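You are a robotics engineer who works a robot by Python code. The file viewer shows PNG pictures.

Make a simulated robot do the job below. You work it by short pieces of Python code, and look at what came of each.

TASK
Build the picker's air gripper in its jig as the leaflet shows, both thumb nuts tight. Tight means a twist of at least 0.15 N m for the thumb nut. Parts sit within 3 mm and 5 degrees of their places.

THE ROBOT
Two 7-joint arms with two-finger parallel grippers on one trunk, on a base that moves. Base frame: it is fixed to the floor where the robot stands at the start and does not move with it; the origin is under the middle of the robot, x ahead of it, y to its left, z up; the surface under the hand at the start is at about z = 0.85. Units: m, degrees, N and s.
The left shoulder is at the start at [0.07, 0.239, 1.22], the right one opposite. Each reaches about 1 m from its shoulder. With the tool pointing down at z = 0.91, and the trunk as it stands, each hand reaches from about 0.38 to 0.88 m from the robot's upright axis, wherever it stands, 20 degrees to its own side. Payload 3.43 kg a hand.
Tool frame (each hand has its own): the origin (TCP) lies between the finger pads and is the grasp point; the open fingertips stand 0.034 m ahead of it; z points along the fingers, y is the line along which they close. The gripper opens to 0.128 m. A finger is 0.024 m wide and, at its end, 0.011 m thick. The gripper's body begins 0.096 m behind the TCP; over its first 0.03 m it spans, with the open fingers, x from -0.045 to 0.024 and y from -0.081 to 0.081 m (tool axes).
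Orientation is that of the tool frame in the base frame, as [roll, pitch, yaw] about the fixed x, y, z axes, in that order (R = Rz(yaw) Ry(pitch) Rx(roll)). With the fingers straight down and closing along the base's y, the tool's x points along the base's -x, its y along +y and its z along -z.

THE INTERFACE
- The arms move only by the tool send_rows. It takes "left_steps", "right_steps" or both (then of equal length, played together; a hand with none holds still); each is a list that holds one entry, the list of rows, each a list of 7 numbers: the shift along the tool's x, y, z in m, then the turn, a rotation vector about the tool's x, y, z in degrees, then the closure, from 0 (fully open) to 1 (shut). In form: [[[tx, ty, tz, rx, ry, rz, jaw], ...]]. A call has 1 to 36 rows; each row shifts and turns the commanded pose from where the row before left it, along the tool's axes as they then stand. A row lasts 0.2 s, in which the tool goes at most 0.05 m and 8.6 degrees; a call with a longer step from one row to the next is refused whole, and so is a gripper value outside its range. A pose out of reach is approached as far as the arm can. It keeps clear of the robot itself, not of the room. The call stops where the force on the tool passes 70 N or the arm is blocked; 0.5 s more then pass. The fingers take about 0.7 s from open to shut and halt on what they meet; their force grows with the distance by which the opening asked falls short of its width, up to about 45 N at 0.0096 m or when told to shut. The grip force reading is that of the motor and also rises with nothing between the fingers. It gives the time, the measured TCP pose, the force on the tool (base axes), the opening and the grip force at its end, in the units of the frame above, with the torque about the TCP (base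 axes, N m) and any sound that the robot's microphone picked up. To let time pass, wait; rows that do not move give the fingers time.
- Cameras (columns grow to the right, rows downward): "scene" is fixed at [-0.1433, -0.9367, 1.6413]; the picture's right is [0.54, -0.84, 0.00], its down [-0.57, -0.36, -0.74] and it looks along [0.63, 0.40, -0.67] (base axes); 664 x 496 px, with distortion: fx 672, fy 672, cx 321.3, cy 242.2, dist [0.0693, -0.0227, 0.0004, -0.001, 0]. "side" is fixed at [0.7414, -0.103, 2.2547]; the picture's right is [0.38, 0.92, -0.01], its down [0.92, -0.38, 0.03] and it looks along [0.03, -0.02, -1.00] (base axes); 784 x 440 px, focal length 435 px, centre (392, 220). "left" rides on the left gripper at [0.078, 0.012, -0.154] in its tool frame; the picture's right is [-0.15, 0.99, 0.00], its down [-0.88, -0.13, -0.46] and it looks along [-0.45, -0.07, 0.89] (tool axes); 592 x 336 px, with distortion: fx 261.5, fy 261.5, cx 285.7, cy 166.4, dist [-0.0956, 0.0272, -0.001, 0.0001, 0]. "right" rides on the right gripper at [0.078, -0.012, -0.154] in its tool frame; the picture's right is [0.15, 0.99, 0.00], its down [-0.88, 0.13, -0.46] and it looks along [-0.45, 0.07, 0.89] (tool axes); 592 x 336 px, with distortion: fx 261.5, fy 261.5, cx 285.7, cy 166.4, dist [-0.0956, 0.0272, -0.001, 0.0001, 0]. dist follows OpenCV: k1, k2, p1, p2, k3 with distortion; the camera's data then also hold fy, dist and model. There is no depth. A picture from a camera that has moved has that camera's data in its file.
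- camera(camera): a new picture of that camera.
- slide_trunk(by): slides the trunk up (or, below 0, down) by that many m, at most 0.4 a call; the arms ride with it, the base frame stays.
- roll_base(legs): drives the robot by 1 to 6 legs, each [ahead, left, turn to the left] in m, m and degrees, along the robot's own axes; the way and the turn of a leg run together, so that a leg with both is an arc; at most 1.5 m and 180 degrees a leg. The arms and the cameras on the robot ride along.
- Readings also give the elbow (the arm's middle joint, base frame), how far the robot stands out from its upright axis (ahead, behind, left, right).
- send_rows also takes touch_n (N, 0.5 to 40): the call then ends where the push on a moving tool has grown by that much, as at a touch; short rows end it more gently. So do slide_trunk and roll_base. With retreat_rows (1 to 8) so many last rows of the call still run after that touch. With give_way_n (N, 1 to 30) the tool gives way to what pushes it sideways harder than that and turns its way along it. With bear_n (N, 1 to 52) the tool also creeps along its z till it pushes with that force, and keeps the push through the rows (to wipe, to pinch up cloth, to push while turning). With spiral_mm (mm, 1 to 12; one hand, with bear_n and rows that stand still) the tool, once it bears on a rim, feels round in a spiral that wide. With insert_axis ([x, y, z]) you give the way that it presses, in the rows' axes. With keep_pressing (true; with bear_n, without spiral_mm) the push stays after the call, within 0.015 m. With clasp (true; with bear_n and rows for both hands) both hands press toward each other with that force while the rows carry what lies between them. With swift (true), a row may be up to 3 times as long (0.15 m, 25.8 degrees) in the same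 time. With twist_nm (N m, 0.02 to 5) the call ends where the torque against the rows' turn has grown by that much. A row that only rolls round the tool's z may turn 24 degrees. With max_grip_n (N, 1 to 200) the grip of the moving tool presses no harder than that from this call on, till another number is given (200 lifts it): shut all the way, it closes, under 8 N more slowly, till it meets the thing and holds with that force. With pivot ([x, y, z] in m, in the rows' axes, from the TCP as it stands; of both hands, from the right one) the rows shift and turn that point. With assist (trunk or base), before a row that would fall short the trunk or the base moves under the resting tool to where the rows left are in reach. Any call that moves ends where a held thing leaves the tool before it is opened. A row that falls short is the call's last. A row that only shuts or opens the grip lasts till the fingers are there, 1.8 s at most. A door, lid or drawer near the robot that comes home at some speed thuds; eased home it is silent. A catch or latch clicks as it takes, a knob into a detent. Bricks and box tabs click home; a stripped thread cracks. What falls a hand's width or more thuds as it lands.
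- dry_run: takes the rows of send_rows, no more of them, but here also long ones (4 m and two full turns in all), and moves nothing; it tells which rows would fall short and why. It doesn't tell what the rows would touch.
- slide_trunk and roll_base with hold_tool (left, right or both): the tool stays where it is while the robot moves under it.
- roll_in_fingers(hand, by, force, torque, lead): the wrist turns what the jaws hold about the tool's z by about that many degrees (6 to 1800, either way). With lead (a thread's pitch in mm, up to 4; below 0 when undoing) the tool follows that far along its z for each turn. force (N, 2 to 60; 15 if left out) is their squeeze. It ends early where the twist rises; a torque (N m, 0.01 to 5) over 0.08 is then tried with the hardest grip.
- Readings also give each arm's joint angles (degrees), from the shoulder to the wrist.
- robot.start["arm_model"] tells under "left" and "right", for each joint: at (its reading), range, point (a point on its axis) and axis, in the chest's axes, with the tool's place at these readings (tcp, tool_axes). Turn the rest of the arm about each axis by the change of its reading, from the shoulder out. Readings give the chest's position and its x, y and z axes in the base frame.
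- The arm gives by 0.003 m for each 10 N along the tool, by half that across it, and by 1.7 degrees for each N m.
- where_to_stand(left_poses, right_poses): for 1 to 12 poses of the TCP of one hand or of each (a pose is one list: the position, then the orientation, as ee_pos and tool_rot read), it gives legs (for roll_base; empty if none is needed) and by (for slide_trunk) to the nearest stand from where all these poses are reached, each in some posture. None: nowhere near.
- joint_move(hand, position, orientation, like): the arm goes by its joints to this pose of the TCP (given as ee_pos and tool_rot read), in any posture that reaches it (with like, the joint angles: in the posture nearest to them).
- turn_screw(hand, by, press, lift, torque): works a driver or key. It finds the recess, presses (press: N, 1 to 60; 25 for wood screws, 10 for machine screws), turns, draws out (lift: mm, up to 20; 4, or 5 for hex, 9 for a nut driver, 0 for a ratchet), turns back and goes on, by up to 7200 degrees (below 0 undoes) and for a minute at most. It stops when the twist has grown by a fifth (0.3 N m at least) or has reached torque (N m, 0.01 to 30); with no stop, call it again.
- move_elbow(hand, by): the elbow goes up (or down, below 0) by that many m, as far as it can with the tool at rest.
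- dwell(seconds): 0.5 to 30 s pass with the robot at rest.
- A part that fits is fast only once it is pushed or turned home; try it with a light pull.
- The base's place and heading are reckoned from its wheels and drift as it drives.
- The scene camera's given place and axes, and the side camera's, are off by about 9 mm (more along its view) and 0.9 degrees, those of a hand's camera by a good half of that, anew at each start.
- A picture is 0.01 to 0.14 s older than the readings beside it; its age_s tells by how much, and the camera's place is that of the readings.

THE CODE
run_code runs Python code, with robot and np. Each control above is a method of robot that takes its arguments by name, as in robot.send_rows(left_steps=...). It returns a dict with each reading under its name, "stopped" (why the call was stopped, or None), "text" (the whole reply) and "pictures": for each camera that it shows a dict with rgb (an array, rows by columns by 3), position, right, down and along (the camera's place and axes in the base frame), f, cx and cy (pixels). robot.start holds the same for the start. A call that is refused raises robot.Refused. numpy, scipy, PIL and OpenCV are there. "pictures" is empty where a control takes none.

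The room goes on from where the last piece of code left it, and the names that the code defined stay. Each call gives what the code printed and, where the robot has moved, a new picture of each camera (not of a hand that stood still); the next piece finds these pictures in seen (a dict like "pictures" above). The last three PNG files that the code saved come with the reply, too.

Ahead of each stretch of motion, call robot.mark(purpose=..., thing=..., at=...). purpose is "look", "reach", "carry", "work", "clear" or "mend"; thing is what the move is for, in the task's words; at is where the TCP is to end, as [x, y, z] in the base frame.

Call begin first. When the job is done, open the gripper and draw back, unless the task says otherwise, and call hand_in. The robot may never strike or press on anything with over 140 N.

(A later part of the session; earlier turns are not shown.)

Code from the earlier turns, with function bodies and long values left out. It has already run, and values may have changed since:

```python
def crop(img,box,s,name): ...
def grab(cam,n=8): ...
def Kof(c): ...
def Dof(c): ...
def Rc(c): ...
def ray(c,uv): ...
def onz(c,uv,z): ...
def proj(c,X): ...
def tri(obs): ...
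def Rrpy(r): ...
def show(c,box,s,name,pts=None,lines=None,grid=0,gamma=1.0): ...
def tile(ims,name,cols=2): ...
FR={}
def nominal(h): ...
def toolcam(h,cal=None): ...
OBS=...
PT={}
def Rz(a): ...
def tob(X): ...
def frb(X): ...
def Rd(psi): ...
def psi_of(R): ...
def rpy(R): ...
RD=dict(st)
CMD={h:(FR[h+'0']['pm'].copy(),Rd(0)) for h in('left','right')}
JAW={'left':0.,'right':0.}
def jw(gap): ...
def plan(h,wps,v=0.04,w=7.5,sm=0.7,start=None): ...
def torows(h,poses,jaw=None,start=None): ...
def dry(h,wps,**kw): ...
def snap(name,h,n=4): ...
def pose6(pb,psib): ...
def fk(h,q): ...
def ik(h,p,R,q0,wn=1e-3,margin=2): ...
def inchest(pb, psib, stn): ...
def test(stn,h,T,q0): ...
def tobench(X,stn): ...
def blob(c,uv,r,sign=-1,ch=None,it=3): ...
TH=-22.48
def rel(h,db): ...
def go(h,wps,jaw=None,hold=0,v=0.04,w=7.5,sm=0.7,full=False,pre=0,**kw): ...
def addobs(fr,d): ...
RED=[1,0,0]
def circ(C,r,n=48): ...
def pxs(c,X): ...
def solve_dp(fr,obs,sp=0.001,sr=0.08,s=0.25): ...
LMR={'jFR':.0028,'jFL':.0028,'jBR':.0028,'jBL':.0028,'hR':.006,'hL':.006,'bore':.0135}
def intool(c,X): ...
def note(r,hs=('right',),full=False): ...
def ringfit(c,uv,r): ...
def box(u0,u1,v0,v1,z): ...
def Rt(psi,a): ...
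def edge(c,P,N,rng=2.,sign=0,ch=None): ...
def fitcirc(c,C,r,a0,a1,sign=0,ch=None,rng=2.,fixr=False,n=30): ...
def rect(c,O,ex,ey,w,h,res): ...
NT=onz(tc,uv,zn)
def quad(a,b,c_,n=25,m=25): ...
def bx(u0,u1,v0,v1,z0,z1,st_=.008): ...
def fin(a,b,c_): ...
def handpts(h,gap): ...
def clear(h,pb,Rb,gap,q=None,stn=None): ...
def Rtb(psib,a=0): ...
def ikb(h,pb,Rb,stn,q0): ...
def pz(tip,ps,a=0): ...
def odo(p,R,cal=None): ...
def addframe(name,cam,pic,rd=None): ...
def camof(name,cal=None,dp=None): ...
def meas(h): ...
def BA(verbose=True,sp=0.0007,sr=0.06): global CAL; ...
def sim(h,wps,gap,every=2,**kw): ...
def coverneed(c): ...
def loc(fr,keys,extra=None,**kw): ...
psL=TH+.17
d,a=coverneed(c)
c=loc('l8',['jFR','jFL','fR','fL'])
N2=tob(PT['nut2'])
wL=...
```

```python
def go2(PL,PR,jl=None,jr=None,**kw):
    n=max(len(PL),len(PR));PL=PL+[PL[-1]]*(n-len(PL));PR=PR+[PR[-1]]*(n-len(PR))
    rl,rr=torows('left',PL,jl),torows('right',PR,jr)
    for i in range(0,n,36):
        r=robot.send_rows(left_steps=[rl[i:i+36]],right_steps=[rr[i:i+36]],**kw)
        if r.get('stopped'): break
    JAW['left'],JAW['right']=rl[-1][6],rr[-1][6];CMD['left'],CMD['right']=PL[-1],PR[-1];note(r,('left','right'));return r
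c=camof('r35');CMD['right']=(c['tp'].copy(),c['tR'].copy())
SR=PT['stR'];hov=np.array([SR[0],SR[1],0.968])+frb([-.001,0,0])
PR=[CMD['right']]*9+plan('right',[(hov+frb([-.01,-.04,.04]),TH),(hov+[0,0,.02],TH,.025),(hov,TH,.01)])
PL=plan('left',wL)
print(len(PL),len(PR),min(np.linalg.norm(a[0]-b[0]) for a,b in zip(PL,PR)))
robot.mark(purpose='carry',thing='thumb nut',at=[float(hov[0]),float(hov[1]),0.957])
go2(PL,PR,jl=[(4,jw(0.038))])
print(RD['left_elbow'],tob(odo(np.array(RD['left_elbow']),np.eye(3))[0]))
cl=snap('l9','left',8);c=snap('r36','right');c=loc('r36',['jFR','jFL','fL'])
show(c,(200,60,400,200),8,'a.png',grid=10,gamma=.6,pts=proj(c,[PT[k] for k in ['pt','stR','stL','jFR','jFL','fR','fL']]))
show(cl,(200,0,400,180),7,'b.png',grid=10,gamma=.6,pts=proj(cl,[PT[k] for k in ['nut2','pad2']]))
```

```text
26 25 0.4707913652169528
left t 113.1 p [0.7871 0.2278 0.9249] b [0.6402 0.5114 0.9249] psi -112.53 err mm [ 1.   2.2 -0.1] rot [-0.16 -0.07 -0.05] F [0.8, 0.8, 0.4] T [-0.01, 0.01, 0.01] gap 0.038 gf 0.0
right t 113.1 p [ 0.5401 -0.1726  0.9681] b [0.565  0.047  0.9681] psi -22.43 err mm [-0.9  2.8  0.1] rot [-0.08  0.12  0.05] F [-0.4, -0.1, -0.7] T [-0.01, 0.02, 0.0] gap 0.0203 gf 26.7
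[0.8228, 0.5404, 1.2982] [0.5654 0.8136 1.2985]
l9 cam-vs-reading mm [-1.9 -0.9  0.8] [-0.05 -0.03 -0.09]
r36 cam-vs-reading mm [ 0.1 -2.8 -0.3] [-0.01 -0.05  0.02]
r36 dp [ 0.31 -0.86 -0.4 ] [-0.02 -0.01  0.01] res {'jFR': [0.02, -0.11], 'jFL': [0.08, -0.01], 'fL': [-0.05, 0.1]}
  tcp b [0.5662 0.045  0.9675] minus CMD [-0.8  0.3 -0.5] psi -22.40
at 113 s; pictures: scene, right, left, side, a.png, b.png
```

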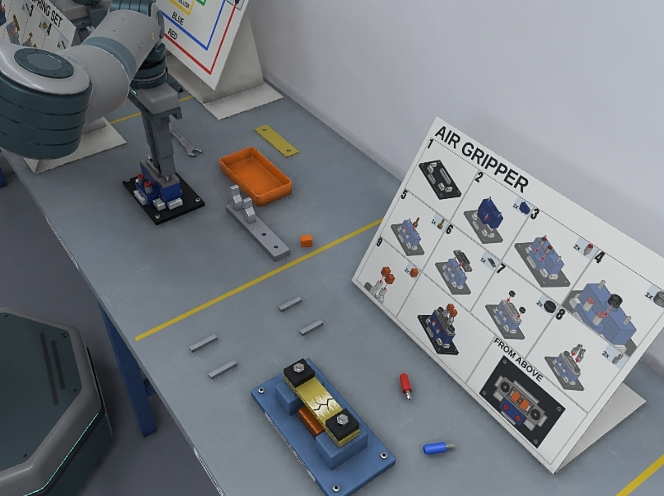

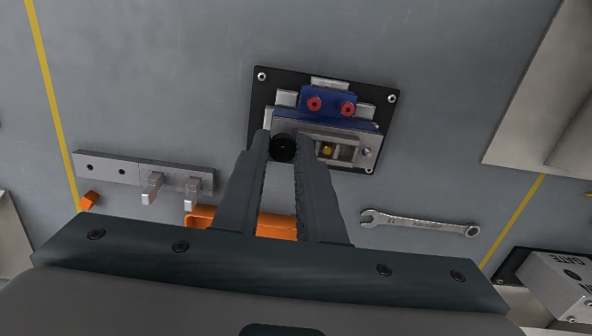

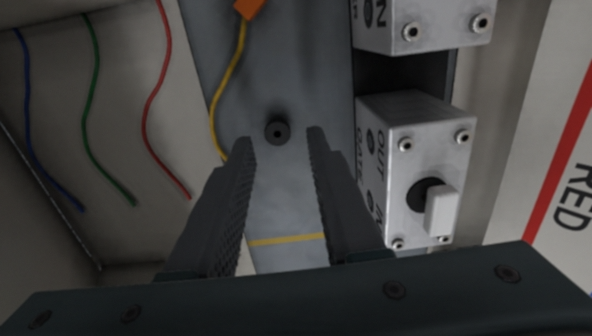

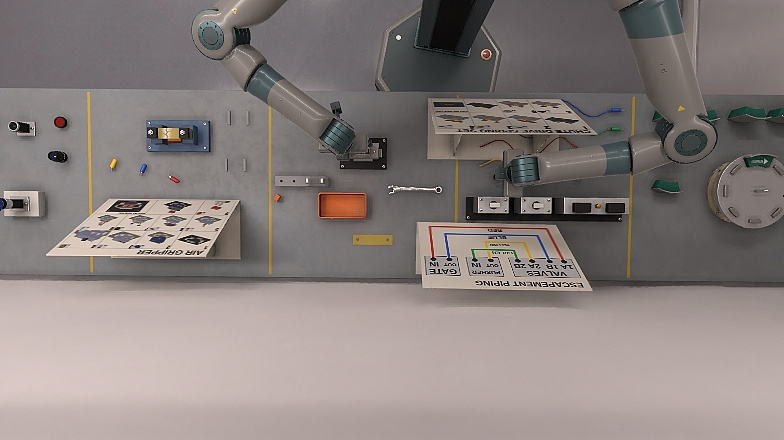

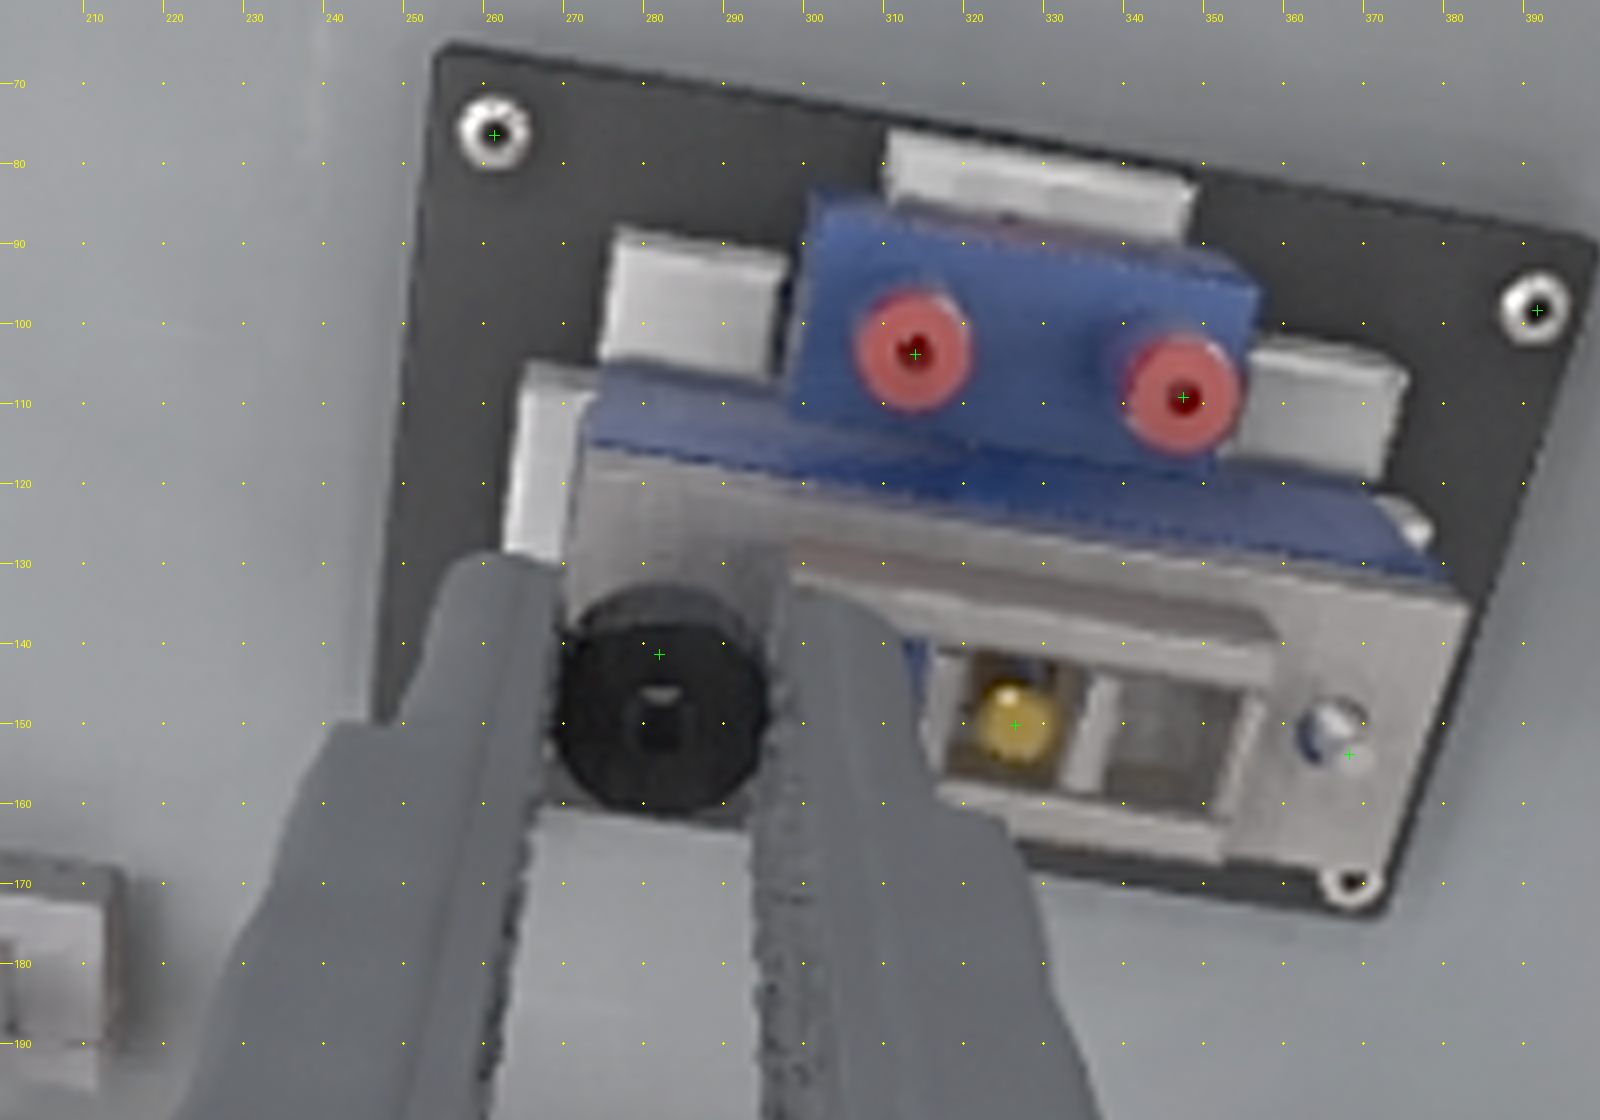

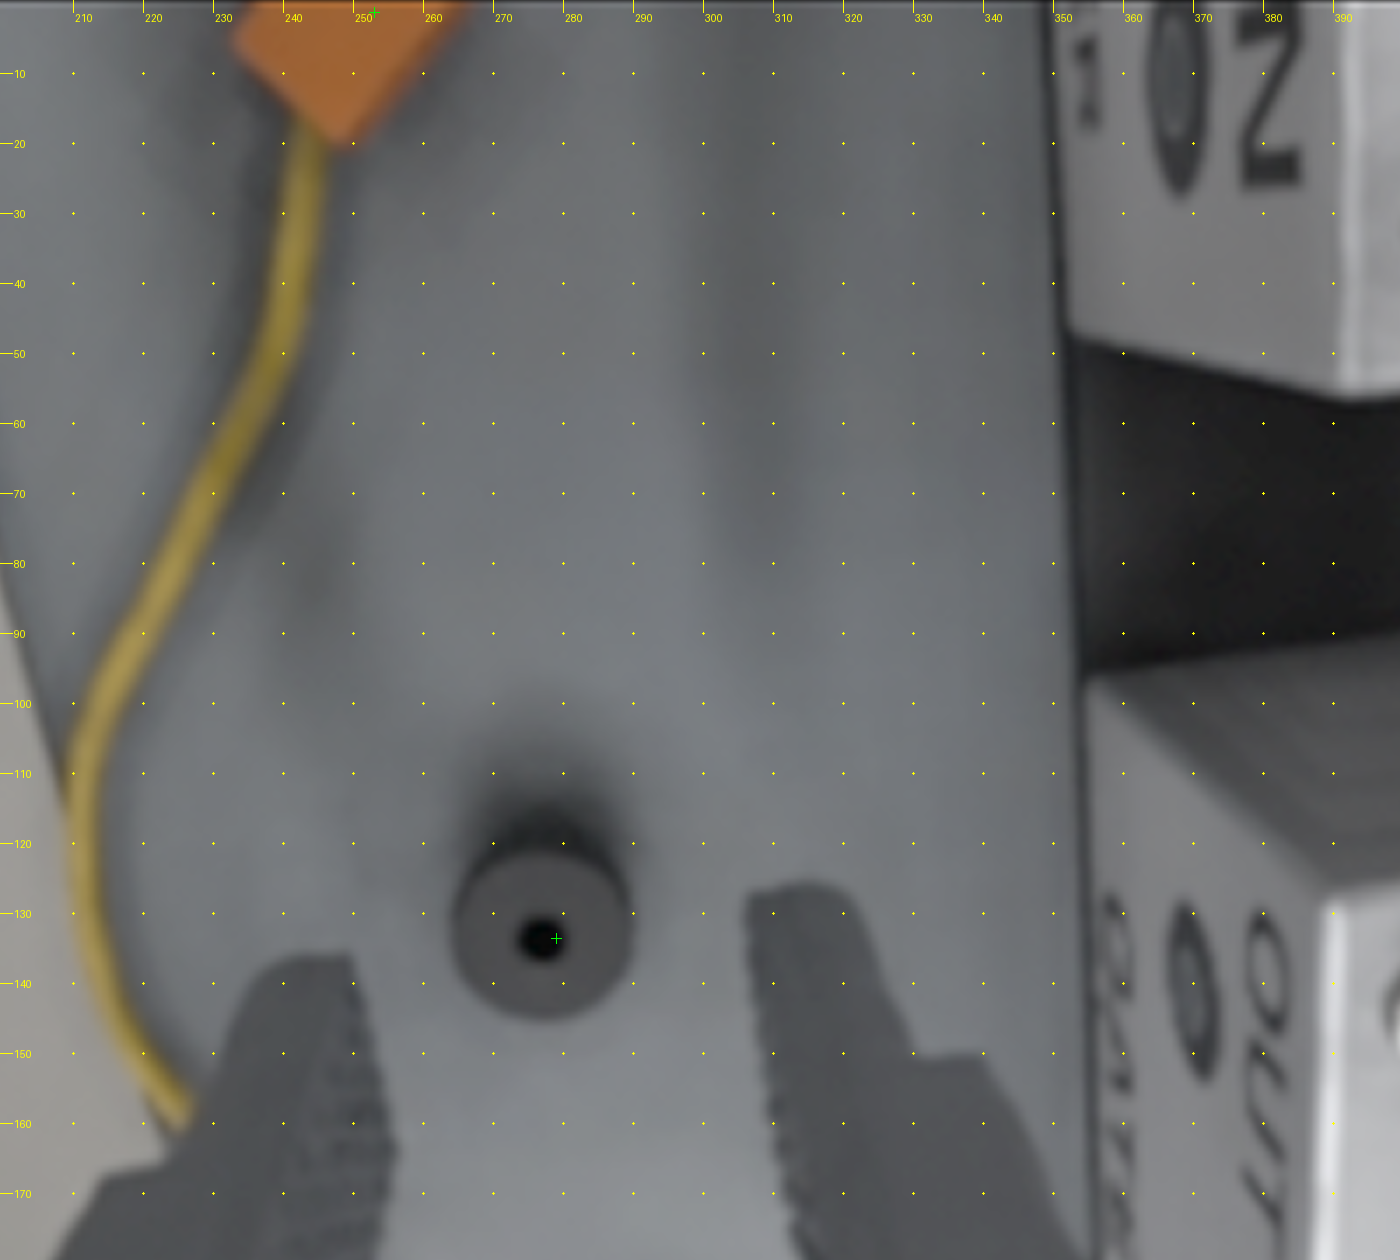

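```python
c8=camof('l8')
for nm,a,b in(('guide FL',(359,140.3),(317.3,134.8)),('guide BL',(352.6,167.3),(320.5,170)),('plate FL',(383.2,135.3),(349.2,118)),('plate FR',(271.8,118.3),(205.2,138.8)),('guide FR',(298.3,131.3),(236.3,146.6)),('stL',(368.6,153.9),(336.3,148))):
    X,e=tri([(c,a),(c8,b)]);print(nm,tob(X),np.round(e,4))
ST={'R':frb([.5677,.0447,.9185]),'L':frb([.5677,.1202,.9185])}
def nutneed(c,NT,s): return tob(ST[s]-(c['tp']+c['tR']@(NT*[1,1,0]+[0,0,.039])))
d=nutneed(c,NT,'R');print(d*1e3)
go('right',[(rel('right',[d[0],d[1],-.0075]),TH)],v=.005,sm=.3)
c=snap('r37','right');c=loc('r37',['jFR','jFL','fL','fR']);d=nutneed(c,NT,'R');print(d*1e3)
if np.hypot(*d[:2])<.0012:
    r=go('right',[(rel('right',[d[0],d[1],-.0008]),TH),(rel('right',[d[0],d[1],-.0125]),TH)],v=.002,sm=.3,touch_n=4)
    c=snap('r38','right');c=loc('r38',['jFR','jFL','fL','fR']);d=nutneed(c,NT,'R');print(d*1e3)
addframe('s38','scene',grab('scene',8))
tile([show(c,(245,110,345,180),9,None,grid=10,gamma=.5),show(camof('s38'),(135,140,195,200),11,None,grid=5,gamma=.6)],'a.png')
```

```text
guide FL [0.5572 0.109  0.9176] [0. 0.]
guide BL [0.5803 0.1084 0.923 ] [0.0002 0.0002]
plate FL [0.5518 0.1316 0.9096] [0.0001 0.0001]
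plate FR [0.5521 0.0335 0.9088] [0.0004 0.0004]
guide FR [0.5562 0.0565 0.9208] [0.0002 0.0002]
stL [0.5677 0.1204 0.9186] [0.0001 0.0001]
[  0.5664  -0.321  -10.0244]
right t 114.1 p [ 0.5417 -0.1755  0.9607] b [0.5676 0.045  0.9607] psi -22.43 err mm [0.4 0.5 0.2] rot [-0.08  0.12  0.05] F [0.2, 0.6, -0.6] T [-0.01, 0.01, 0.01] gap 0.0203 gf 26.5
r37 cam-vs-reading mm [ 0.2  0.1 -1.3] [-0.03  0.07  0.03]
r37 dp [-0.98 -0.5  -0.18] [-0.01 -0.01  0.02] res {'jFR': [0.09, -0.13], 'jFL': [-0.03, -0.07], 'fL': [0.04, 0.15], 'fR': [-0.05, 0.07]}
  tcp b [0.567  0.0443 0.9598] minus CMD [-0.5 -0.1 -0.7] psi -22.39
[-0.2301  0.4842 -2.3235]
STOPPED: stopped in row 4 (right hand): the force on the tool changed by as much as was asked; the commanded pose now lies on the row's line, as far along as the tool got
right t 115.4 p [ 0.5424 -0.1735  0.9585] b [0.5675 0.0471 0.9585] psi -22.43 err mm [ 1.   2.  10.5] rot [-0.08  0.12  0.05] F [-0.1, -0.9, 0.3] T [-0.04, 0.0, 0.03] gap 0.0203 gf 26.6
r38 cam-vs-reading mm [-1.4 -2.2 -0.6] [ 0.02  0.09 -0.04]
r38 dp [-0.35 -0.76 -0.5 ] [-0.02 -0.01  0.02] res {'jFR': [0.02, -0.18], 'jFL': [0.03, -0.07], 'fL': [-0.06, 0.22], 'fR': [0.05, 0.02]}
  tcp b [0.5672 0.045  0.9577] minus CMD [-0.1  0.1 -0.7] psi -22.42
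[-0.3681 -0.2478 -0.1823]
at 115 s; pictures: scene, right, side, a.png
```

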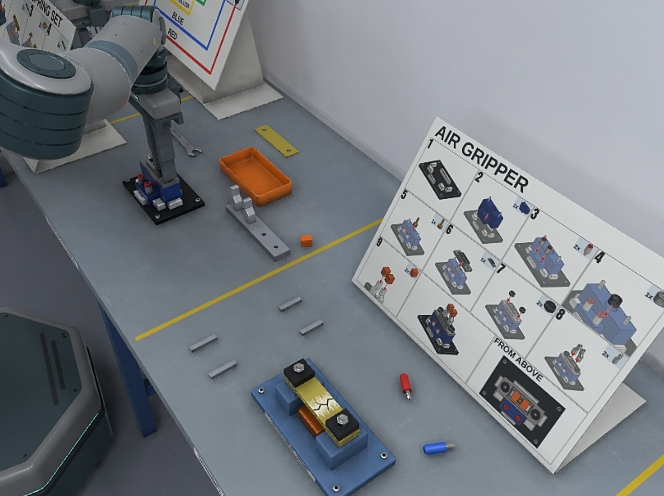

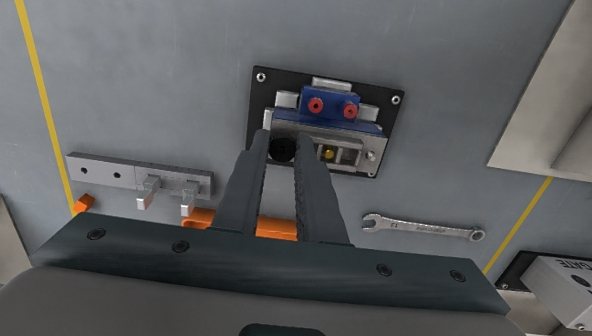

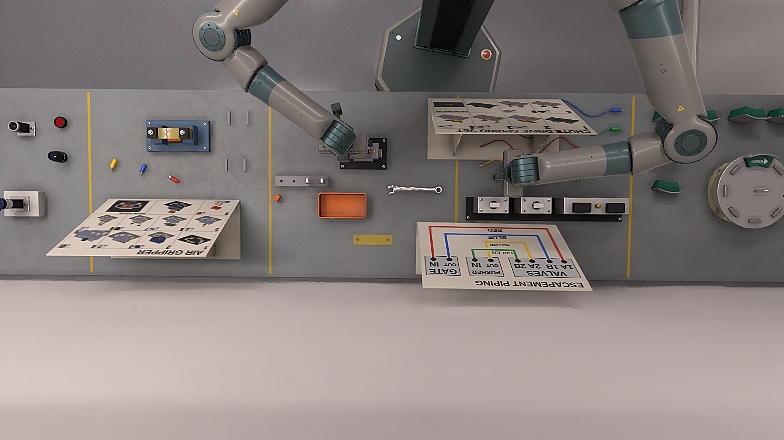

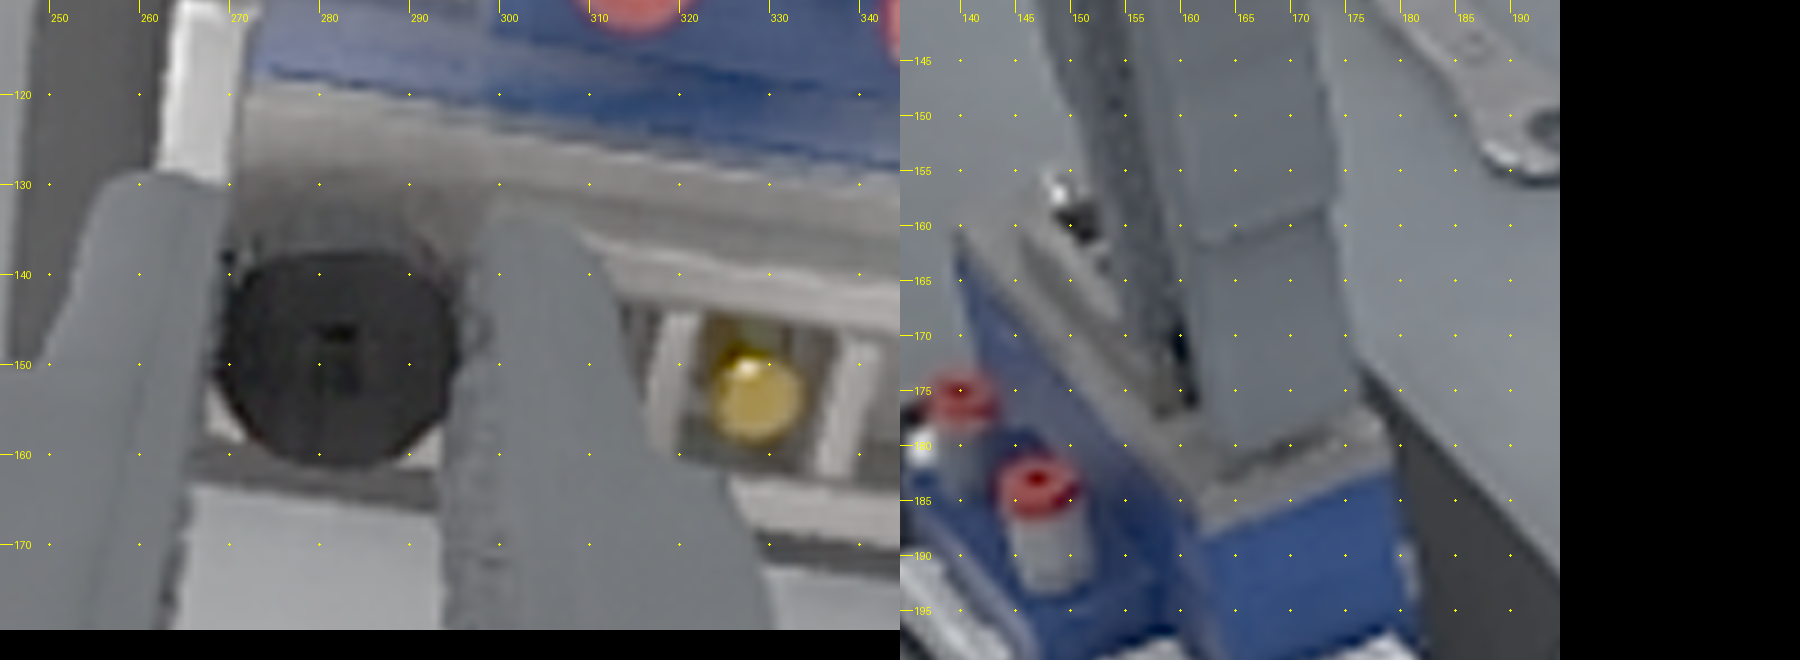

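```python
print(RD['right_joint angles'],[l for l in RD['text'].split('\n') if 'allow' in l])
robot.mark(purpose='work',thing='thumb nut',at=(CMD['right'][0]-[0,0,.003]).tolist())
def turnposes(h,piv,deg,step=8.,dz=0.,start=None):
    p,R=start or CMD[h];C=p+R@np.array(piv);n=int(np.ceil(abs(deg)/step));out=[]
    for i in range(1,n+1):
        Q=Rz(-deg*i/n)@R;out.append((C-Q@np.array(piv)+[0,0,dz*i/n],Q))
    return out
def play(h,poses,jaw=None,full=False,**kw):
    rows=torows(h,poses,jaw);r=robot.send_rows(**{h+'_steps':[rows]},**kw);JAW[h]=rows[-1][6];CMD[h]=poses[-1];note(r,(h,),full);return r
P=[CMD['right']]*2+turnposes('right',NT*[1,1,0],104)
r=play('right',P,bear_n=5,twist_nm=.12,full=True)
c=snap('r39','right')
show(c,(160,20,420,220),6,'a.png',grid=10,gamma=.6,pts=proj(c,[PT[k] for k in ['pt','stR','stL','jFR','jFL','jBR','jBL','fR','fL']]))
```

```text
[62.8, 47.1, -86.8, 110.6, 66.5, -81.0, 54.4] ["right joints allow a turn about the tool's z of: [140.0, -230.0]"]
time: 119.8
left_ee_pos: [0.7829, 0.2319, 0.9246]
left_tool_rot: [179.9, 0.1, 68.7]
left_force: [0.7, 0.1, 0.7]
left_ft_torque: [0.0, -0.01, 0.02]
left_finger_gap: 0.038
left_gripper_force: 0.1
left_joint angles: [72.7, 43.4, -106.3, 109.6, 67.0, -68.5, -7.1]
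left_elbow: [0.8233, 0.5412, 1.2963]
right_ee_pos: [0.5472, -0.1739, 0.9582]
right_tool_rot: [-179.6, 0.0, 54.7]
right_force: [-1.8, -1.2, 4.6]
right_ft_torque: [0.04, 0.05, 0.0]
right_finger_gap: 0.0201
right_gripper_force: 26.3
right_joint angles: [50.5, 45.2, -69.5, 110.3, 61.9, -90.8, 153.6]
right_elbow: [0.2354, -0.312, 1.2073]
right joints allow a turn about the tool's z of: [20.0, -340.0]
trunk travel left (down, up): [-0.885, 0.055]
robot x, y, heading: [0.2311, 0.3098, -31.8]
stands out: [0.591, 0.299, 0.589, 0.602]
chest position: [0.233, 0.3064, 1.4028]
chest axes: [[0.8515, -0.5243, -0.0036], [0.5243, 0.8515, 0.0001], [0.003, -0.002, 1.0]]
right t 119.8 p [ 0.5428 -0.1728  0.9588] b [0.5676 0.0479 0.9588] psi -126.53 err mm [-0.   2.2  0.4] rot [ 0.21  0.31 -0.05] F [-1.8, -1.2, 4.6] T [0.04, 0.05, 0.0] gap 0.0201 gf 26.3
r39 cam-vs-reading mm [-1.3 -2.7 -1. ] [-0.08 -0.07 -0.03]
at 120 s; pictures: scene, right, side, a.png
```

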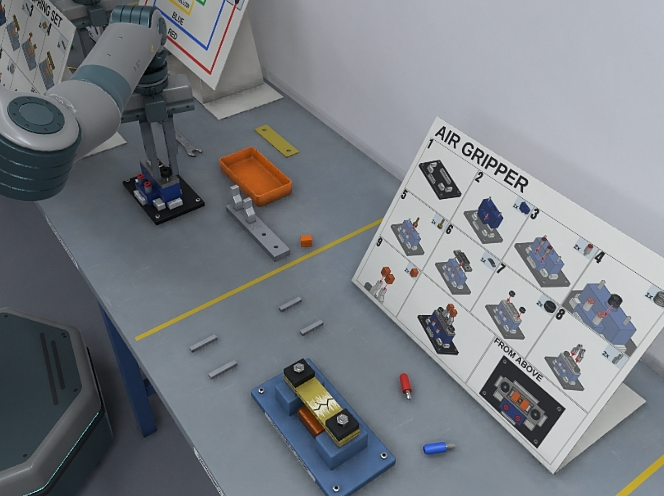

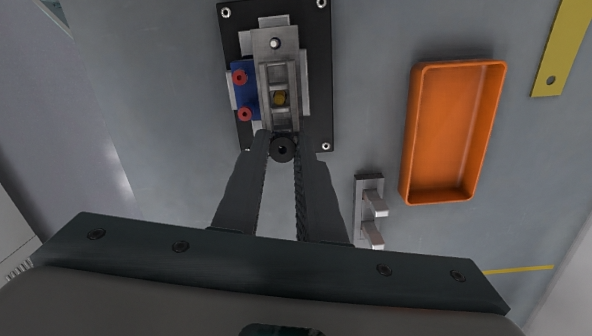

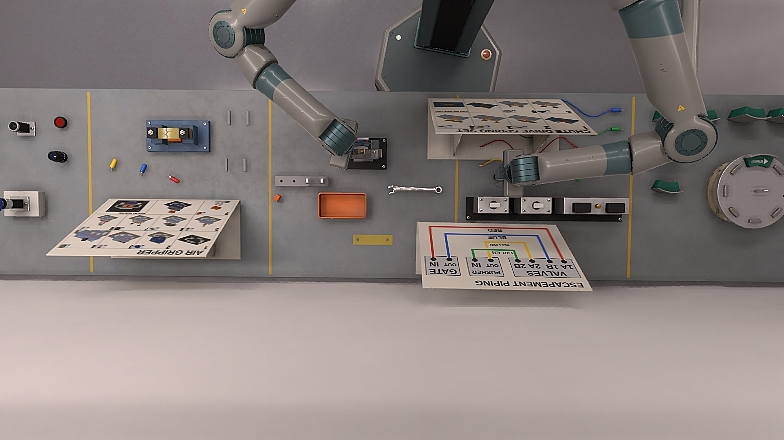

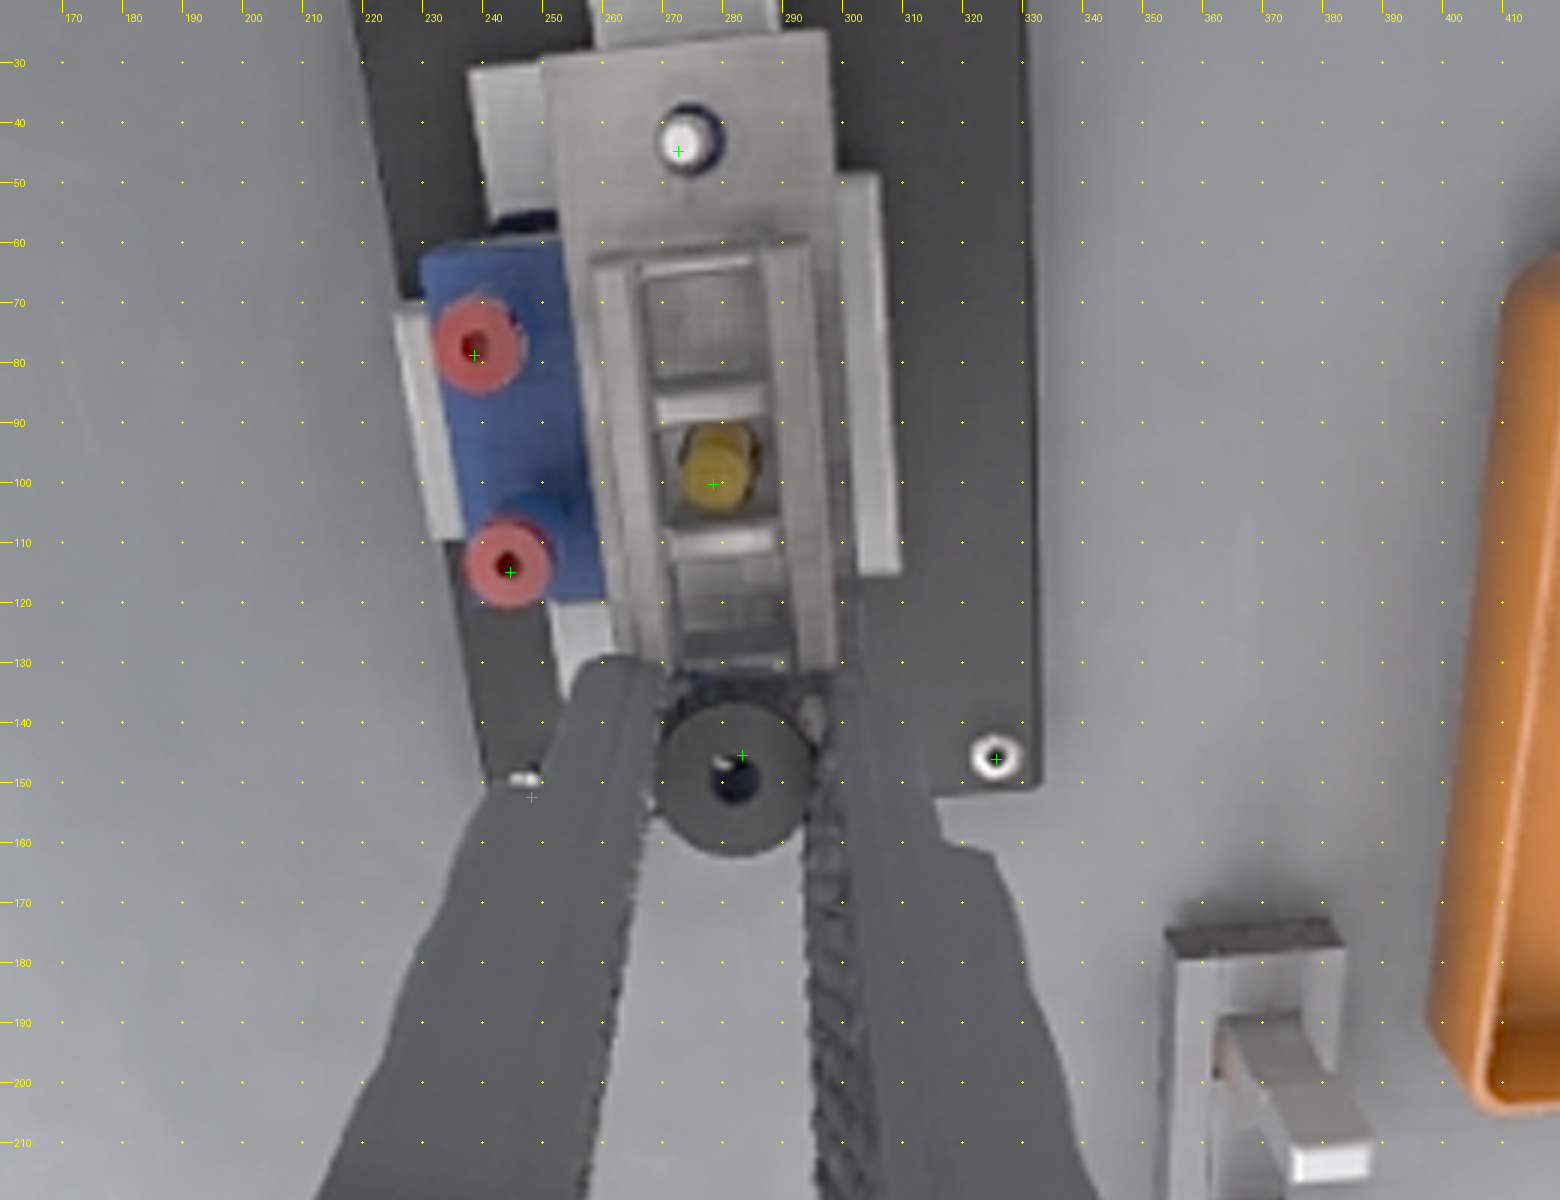

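```python
c=loc('r39',['jFL','jBR','fL','fR'])
for fr in('r36','r38','r39','l8'):
    for k,v in FR[fr]['obs'].items(): OBS[k][fr]=v
addobs('r39',{'stL':(273.2,43.4),'pt':(279.0,99.3),'gFL':(258.3,63.5),'gBL':(294.8,60.3),'gBR':(298.9,131.3),'pFL':(249.8,29.2),'pBL':(297.5,24.8)})
addobs('r36',{'stL':(368.6,153.9),'pt':(326.5,150.3),'gFL':(359,140.3),'gBL':(352.6,167.3),'pFL':(383.2,135.3),'gFR':(298.3,131.3)})
addobs('l8',{'stL':(336.3,148),'stR':(223.9,164.4),'pt':(279.4,159.7),'gFL':(317.3,134.8),'gBL':(320.5,170),'pFL':(349.2,118),'pBL':(351.2,164),'gFR':(236.3,146.6),'gBR':(244.6,180.4),'jBL':(358.8,159.2)})
addobs('l9',{'nut2':(277,133.8,6)})
BA()
for k in ['jFR','jFL','bore','stR','stL','pt','fR','fL','gFL','gBL','gFR','gBR','pFL','pBL','nut2']: print(k,tob(PT[k]))
tc=toolcam('right');tl=toolcam('left')
c=camof('r39');Cn,rn,e=fitcirc(c,onz(c,(282,149.6),c['tp'][2]-.029),.0106,-170,-40,sign=1,fixr=True);print(intool(c,Cn),tob(Cn),e,tob(c['tp']),tob(camof('r38')['tp']))
NT=onz(tc,(282.0,149.8),.029);print(NT)
```

```text
r39 dp [-0.36 -0.9   0.07] [ 0.02 -0.01  0.03] res {'jFL': [-0.06, 0.09], 'jBR': [-0.01, 0.19], 'fL': [0.29, -0.22], 'fR': [-0.22, -0.06]}
  tcp b [0.5675 0.0454 0.9583] minus CMD [-1.  -0.4 -0.1] psi -126.51
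r39 {'stL': ((273.2, 43.4), [0.6, 0.1]), 'pt': ((279.0, 99.3), [0.6, 0.3]), 'gFL': ((258.3, 63.5), None), 'gBL': ((294.8, 60.3), None), 'gBR': ((298.9, 131.3), None), 'pFL': ((249.8, 29.2), None), 'pBL': ((297.5, 24.8), None)}
r36 {'stL': ((368.6, 153.9), [0.3, -0.0]), 'pt': ((326.5, 150.3), [0.0, 0.1]), 'gFL': ((359, 140.3), None), 'gBL': ((352.6, 167.3), None), 'pFL': ((383.2, 135.3), None), 'gFR': ((298.3, 131.3), None)}
l8 {'stL': ((336.3, 148), [0.3, 0.1]), 'stR': ((223.9, 164.4), [-0.1, 0.4]), 'pt': ((279.4, 159.7), [0.4, 0.0]), 'gFL': ((317.3, 134.8), None), 'gBL': ((320.5, 170), None), 'pFL': ((349.2, 118), None), 'pBL': ((351.2, 164), None), 'gFR': ((236.3, 146.6), None), 'gBR': ((244.6, 180.4), None), 'jBL': ((358.8, 159.2), [-0.1, -0.2])}
l9 {'nut2': ((276.93, 133.68), [-2.2, 0.1])}
scene [ 0.  -1.7  5.8] [ 0.1   0.07 -0.26]
side [-7.1 -6.5 -6.7] [ 0.12 -0.67  0.54]
left [-5.9  2.1 16.4] [-0.25 -0.44  0.17]
right [ 0.3  4.2 -2.6] [ 0.49  0.24 -0.2 ]
odo [ 6.1  6.5 -0.2] [-0.03 -0.02 -1.2 ]
{'l1': [-0.2, 0.4, 0.0], 'l2': [0.2, -0.1, 0.1], 'l5': [-0.6, 0.0, 0.3], 'l8': [-0.1, -0.4, -0.5], 'l9': [0.7, -0.4, -0.0], 'r35': [0.5, 0.7, 0.2], 'r36': [0.3, -0.3, -0.1], 'r38': [-0.3, -0.0, -0.2], 'r39': [-0.4, 0.1, 0.2]}
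{'right0': {'chuteBR': [-0.7, 0.1]}, 'side0': {'escLo': [0.8, 0.1]}, 'r35': {'jaw1': [0.5, -0.4]}, 'l1': {'escLo': [-0.1, 0.7]}, 'r36': {'gBL': [-0.9, 0.0]}, 'fingright': [[0.5, 0.1], [0.2, 0.5], [0.1, -0.3], [-0.6, 0.6]], 'fingleft': [[0.1, -0.1], [0.4, 0.3], [-0.2, -0.6], [-0.2, 0.6]]} cost 101.52844747602579
jFR [0.5264 0.0171 0.862 ]
jFL [0.5265 0.1489 0.8622]
bore [0.5672 0.0823 0.9013]
stR [0.5679 0.0446 0.9189]
stL [0.568  0.1203 0.918 ]
pt [0.5683 0.0823 0.9232]
fR [0.5368 0.0676 0.8995]
fL [0.5368 0.0975 0.8992]
gFL [0.5563 0.1084 0.9198]
gBL [0.5817 0.1083 0.9204]
gFR [0.5561 0.0563 0.9208]
gBR [0.581  0.0561 0.9216]
pFL [0.5519 0.1315 0.9092]
pBL [0.5859 0.1311 0.9101]
nut2 [0.6374 0.5088 0.8613]
[-0.0012 -0.0001  0.029 ] [0.5667 0.0445 0.929 ] 0.13335999861799003 [0.5673 0.0457 0.958 ] [0.5672 0.045  0.9576]
[-0.0009  0.      0.029 ]
at 120 s; pictures: none, as the robot has not moved
```

```python
ps=psi_of(CMD['right'][1])
r=go('right',[(rel('right',[0,0,.003]),ps)],v=.0015,sm=0,hold=3)
c=snap('r40','right');c=loc('r40',['jFL','jBR','fL','fR'])
print(blob(c,(282,149.6),7))
```

```text
right t 120.8 p [ 0.5427 -0.1751  0.9586] b [0.5684 0.0457 0.9586] psi -126.40 err mm [-0.1 -0.2 -2.8] rot [-0.05  0.12  0.08] F [-0.5, -0.5, -0.2] T [-0.02, -0.01, 0.03] gap 0.0201 gf 26.7
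r40 cam-vs-reading mm [-1.2 -1.1  1. ] [0.16 0.08 0.07]
r40 dp [-0.3   0.83 -0.37] [ 0.06  0.01 -0.02] res {'jFL': [-0.05, 0.3], 'jBR': [0.32, 0.22], 'fL': [0.0, -0.17], 'fR': [-0.14, -0.22]}
  tcp b [0.5675 0.0456 0.9587] minus CMD [-1.  -0.3 -2.7] psi -126.39
(282.11, 149.93)
at 121 s; pictures: scene, side
```

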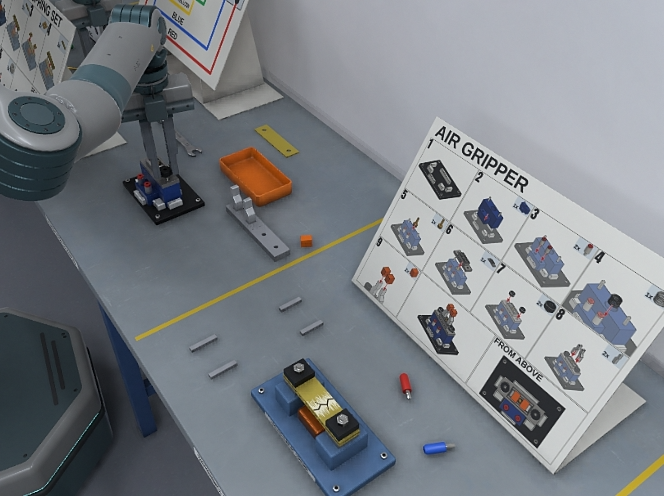

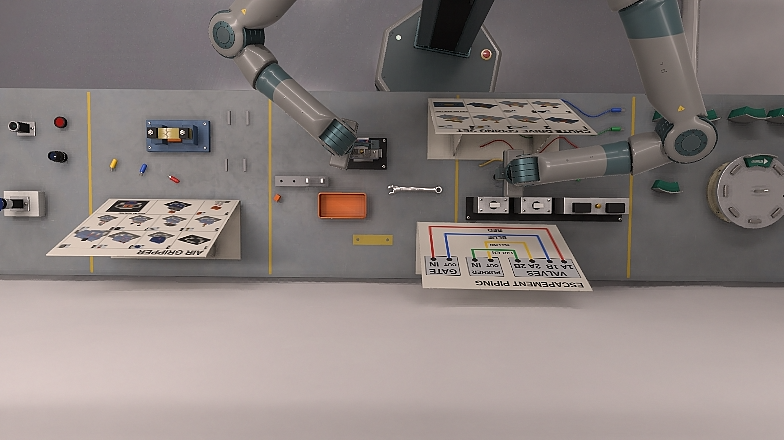

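```python
p=CMD['right'][0].copy();p[2]=0.9587;CMD['right']=(p,CMD['right'][1])
r=go('right',[(rel('right',[0,0,.002]),ps)],v=.001,sm=0,hold=3)
c=snap('r41','right');c=loc('r41',['jFL','jBR','fL','fR'])
print(blob(c,(282,149.6),7))
print({k:np.round(np.array(FR['r41']['obs'][k])-FR['r40']['obs'][k],2) for k in FR['r41']['obs']})
```

```text
right t 121.9 p [ 0.5429 -0.1743  0.961 ] b [0.5683 0.0465 0.961 ] psi -126.40 err mm [0.1 0.6 0.3] rot [0.01 0.2  0.08] F [-0.1, -0.4, -0.6] T [-0.01, -0.03, 0.04] gap 0.0201 gf 26.1
r41 cam-vs-reading mm [-0.5 -1.3  0.8] [ 0.12 -0.01  0.11]
r41 dp [-0.45  0.38 -0.25] [ 0.03 -0.01 -0.03] res {'jFL': [-0.26, 0.25], 'jBR': [0.21, 0.14], 'fL': [0.23, -0.18], 'fR': [-0.12, -0.13]}
  tcp b [0.5677 0.046  0.9611] minus CMD [-0.7  0.1  0.4] psi -126.38
(281.98, 150.5)
{'jFL': array([0.24, 0.7 ]), 'jBR': array([-0.61, -0.59]), 'fL': array([0.53, 0.07]), 'fR': array([ 0.24, -0.23])}
at 122 s; pictures: scene, side
```

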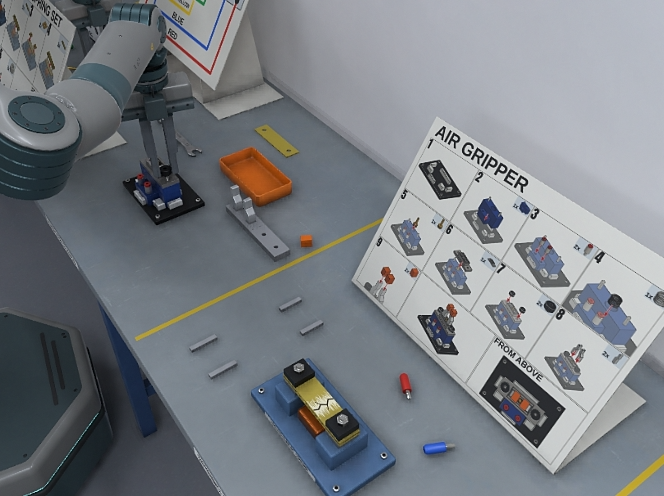

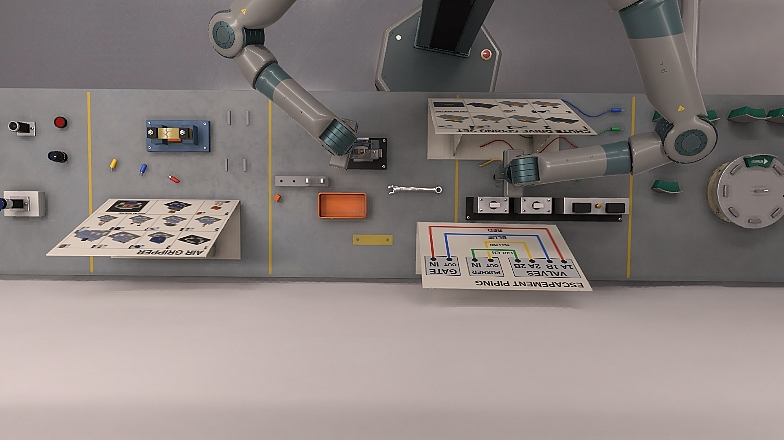

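```python
go('right',[(rel('right',[.0005,-.0004,-.002]),ps)],v=.002,sm=0)
r=go('right',[],hold=3,bear_n=6,spiral_mm=2.5,full=True)
c=snap('r42','right');c=loc('r42',['jFL','jBR','fL','fR'])
print('nut',tob(c['tp']+c['tR']@NT),blob(c,(282,149.6),7))
addframe('s42','scene',grab('scene',8))
tile([show(c,(245,110,325,180),11,None,grid=10,gamma=.5),show(camof('s42'),(135,140,195,200),12,None,grid=5,gamma=.6)],'a.png')
```

```text
right t 122.5 p [ 0.5417 -0.1737  0.9611] b [0.567  0.0466 0.9611] psi -126.40 err mm [-1.4  1.8  2.4] rot [0.15 0.22 0.08] F [0.0, 0.6, -0.1] T [0.0, 0.01, -0.01] gap 0.0201 gf 26.2
time: 139.8
left_ee_pos: [0.783, 0.2321, 0.924]
left_tool_rot: [179.9, 0.2, 68.7]
left_force: [-0.7, 1.0, -0.2]
left_mean force: [0.0, -0.02, -0.04]
left_ft_torque: [-0.02, -0.01, 0.0]
left_finger_gap: 0.038
left_gripper_force: 0.0
left_joint angles: [72.7, 43.4, -106.3, 109.7, 66.9, -68.5, -7.0]
left_elbow: [0.8239, 0.5401, 1.2983]
right_ee_pos: [0.5457, -0.1751, 0.9576]
right_tool_rot: [179.8, -0.8, 54.7]
right_force: [5.7, 3.8, 4.0]
right_mean force: [0.11, -0.26, 5.59]
right_ft_torque: [0.19, -0.18, -0.02]
right_finger_gap: 0.02
right_gripper_force: 25.5
right_joint angles: [48.3, 45.6, -66.7, 110.8, 60.9, -90.9, 152.4]
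right_elbow: [0.2285, -0.3029, 1.2013]
right joints allow a turn about the tool's z of: [40.0, -330.0]
the right tool went since the first touch: [-0.0004, -0.0014, 0.0]
trunk travel left (down, up): [-0.885, 0.055]
robot x, y, heading: [0.2312, 0.3098, -31.8]
stands out: [0.59, 0.299, 0.59, 0.604]
chest position: [0.2345, 0.3068, 1.4032]
chest axes: [[0.8516, -0.5241, -0.0041], [0.5241, 0.8517, -0.001], [0.004, -0.0013, 1.0]]
right t 139.8 p [ 0.5412 -0.1747  0.9578] b [0.5669 0.0455 0.9578] psi -126.50 err mm [-1.9  0.8 -0.9] rot [ 0.5  -0.66 -0.03] F [5.7, 3.8, 4.0] T [0.19, -0.18, -0.02] gap 0.02 gf 25.5
r42 cam-vs-reading mm [-1.1 -2.2 -0.4] [-0.03  0.   -0.07]
r42 dp [ 1.08 -0.63 -0.15] [-0.04  0.01 -0.12] res {'jFL': [-0.07, 0.04], 'jBR': [0.28, -0.51], 'fL': [-0.25, 0.17], 'fR': [0.05, 0.08]}
  tcp b [0.568  0.0441 0.9574] minus CMD [-0.9 -1.3 -0.3] psi -126.65
nut [0.568  0.0436 0.9284] (281.92, 150.77)
at 140 s; pictures: scene, right, side, a.png
```

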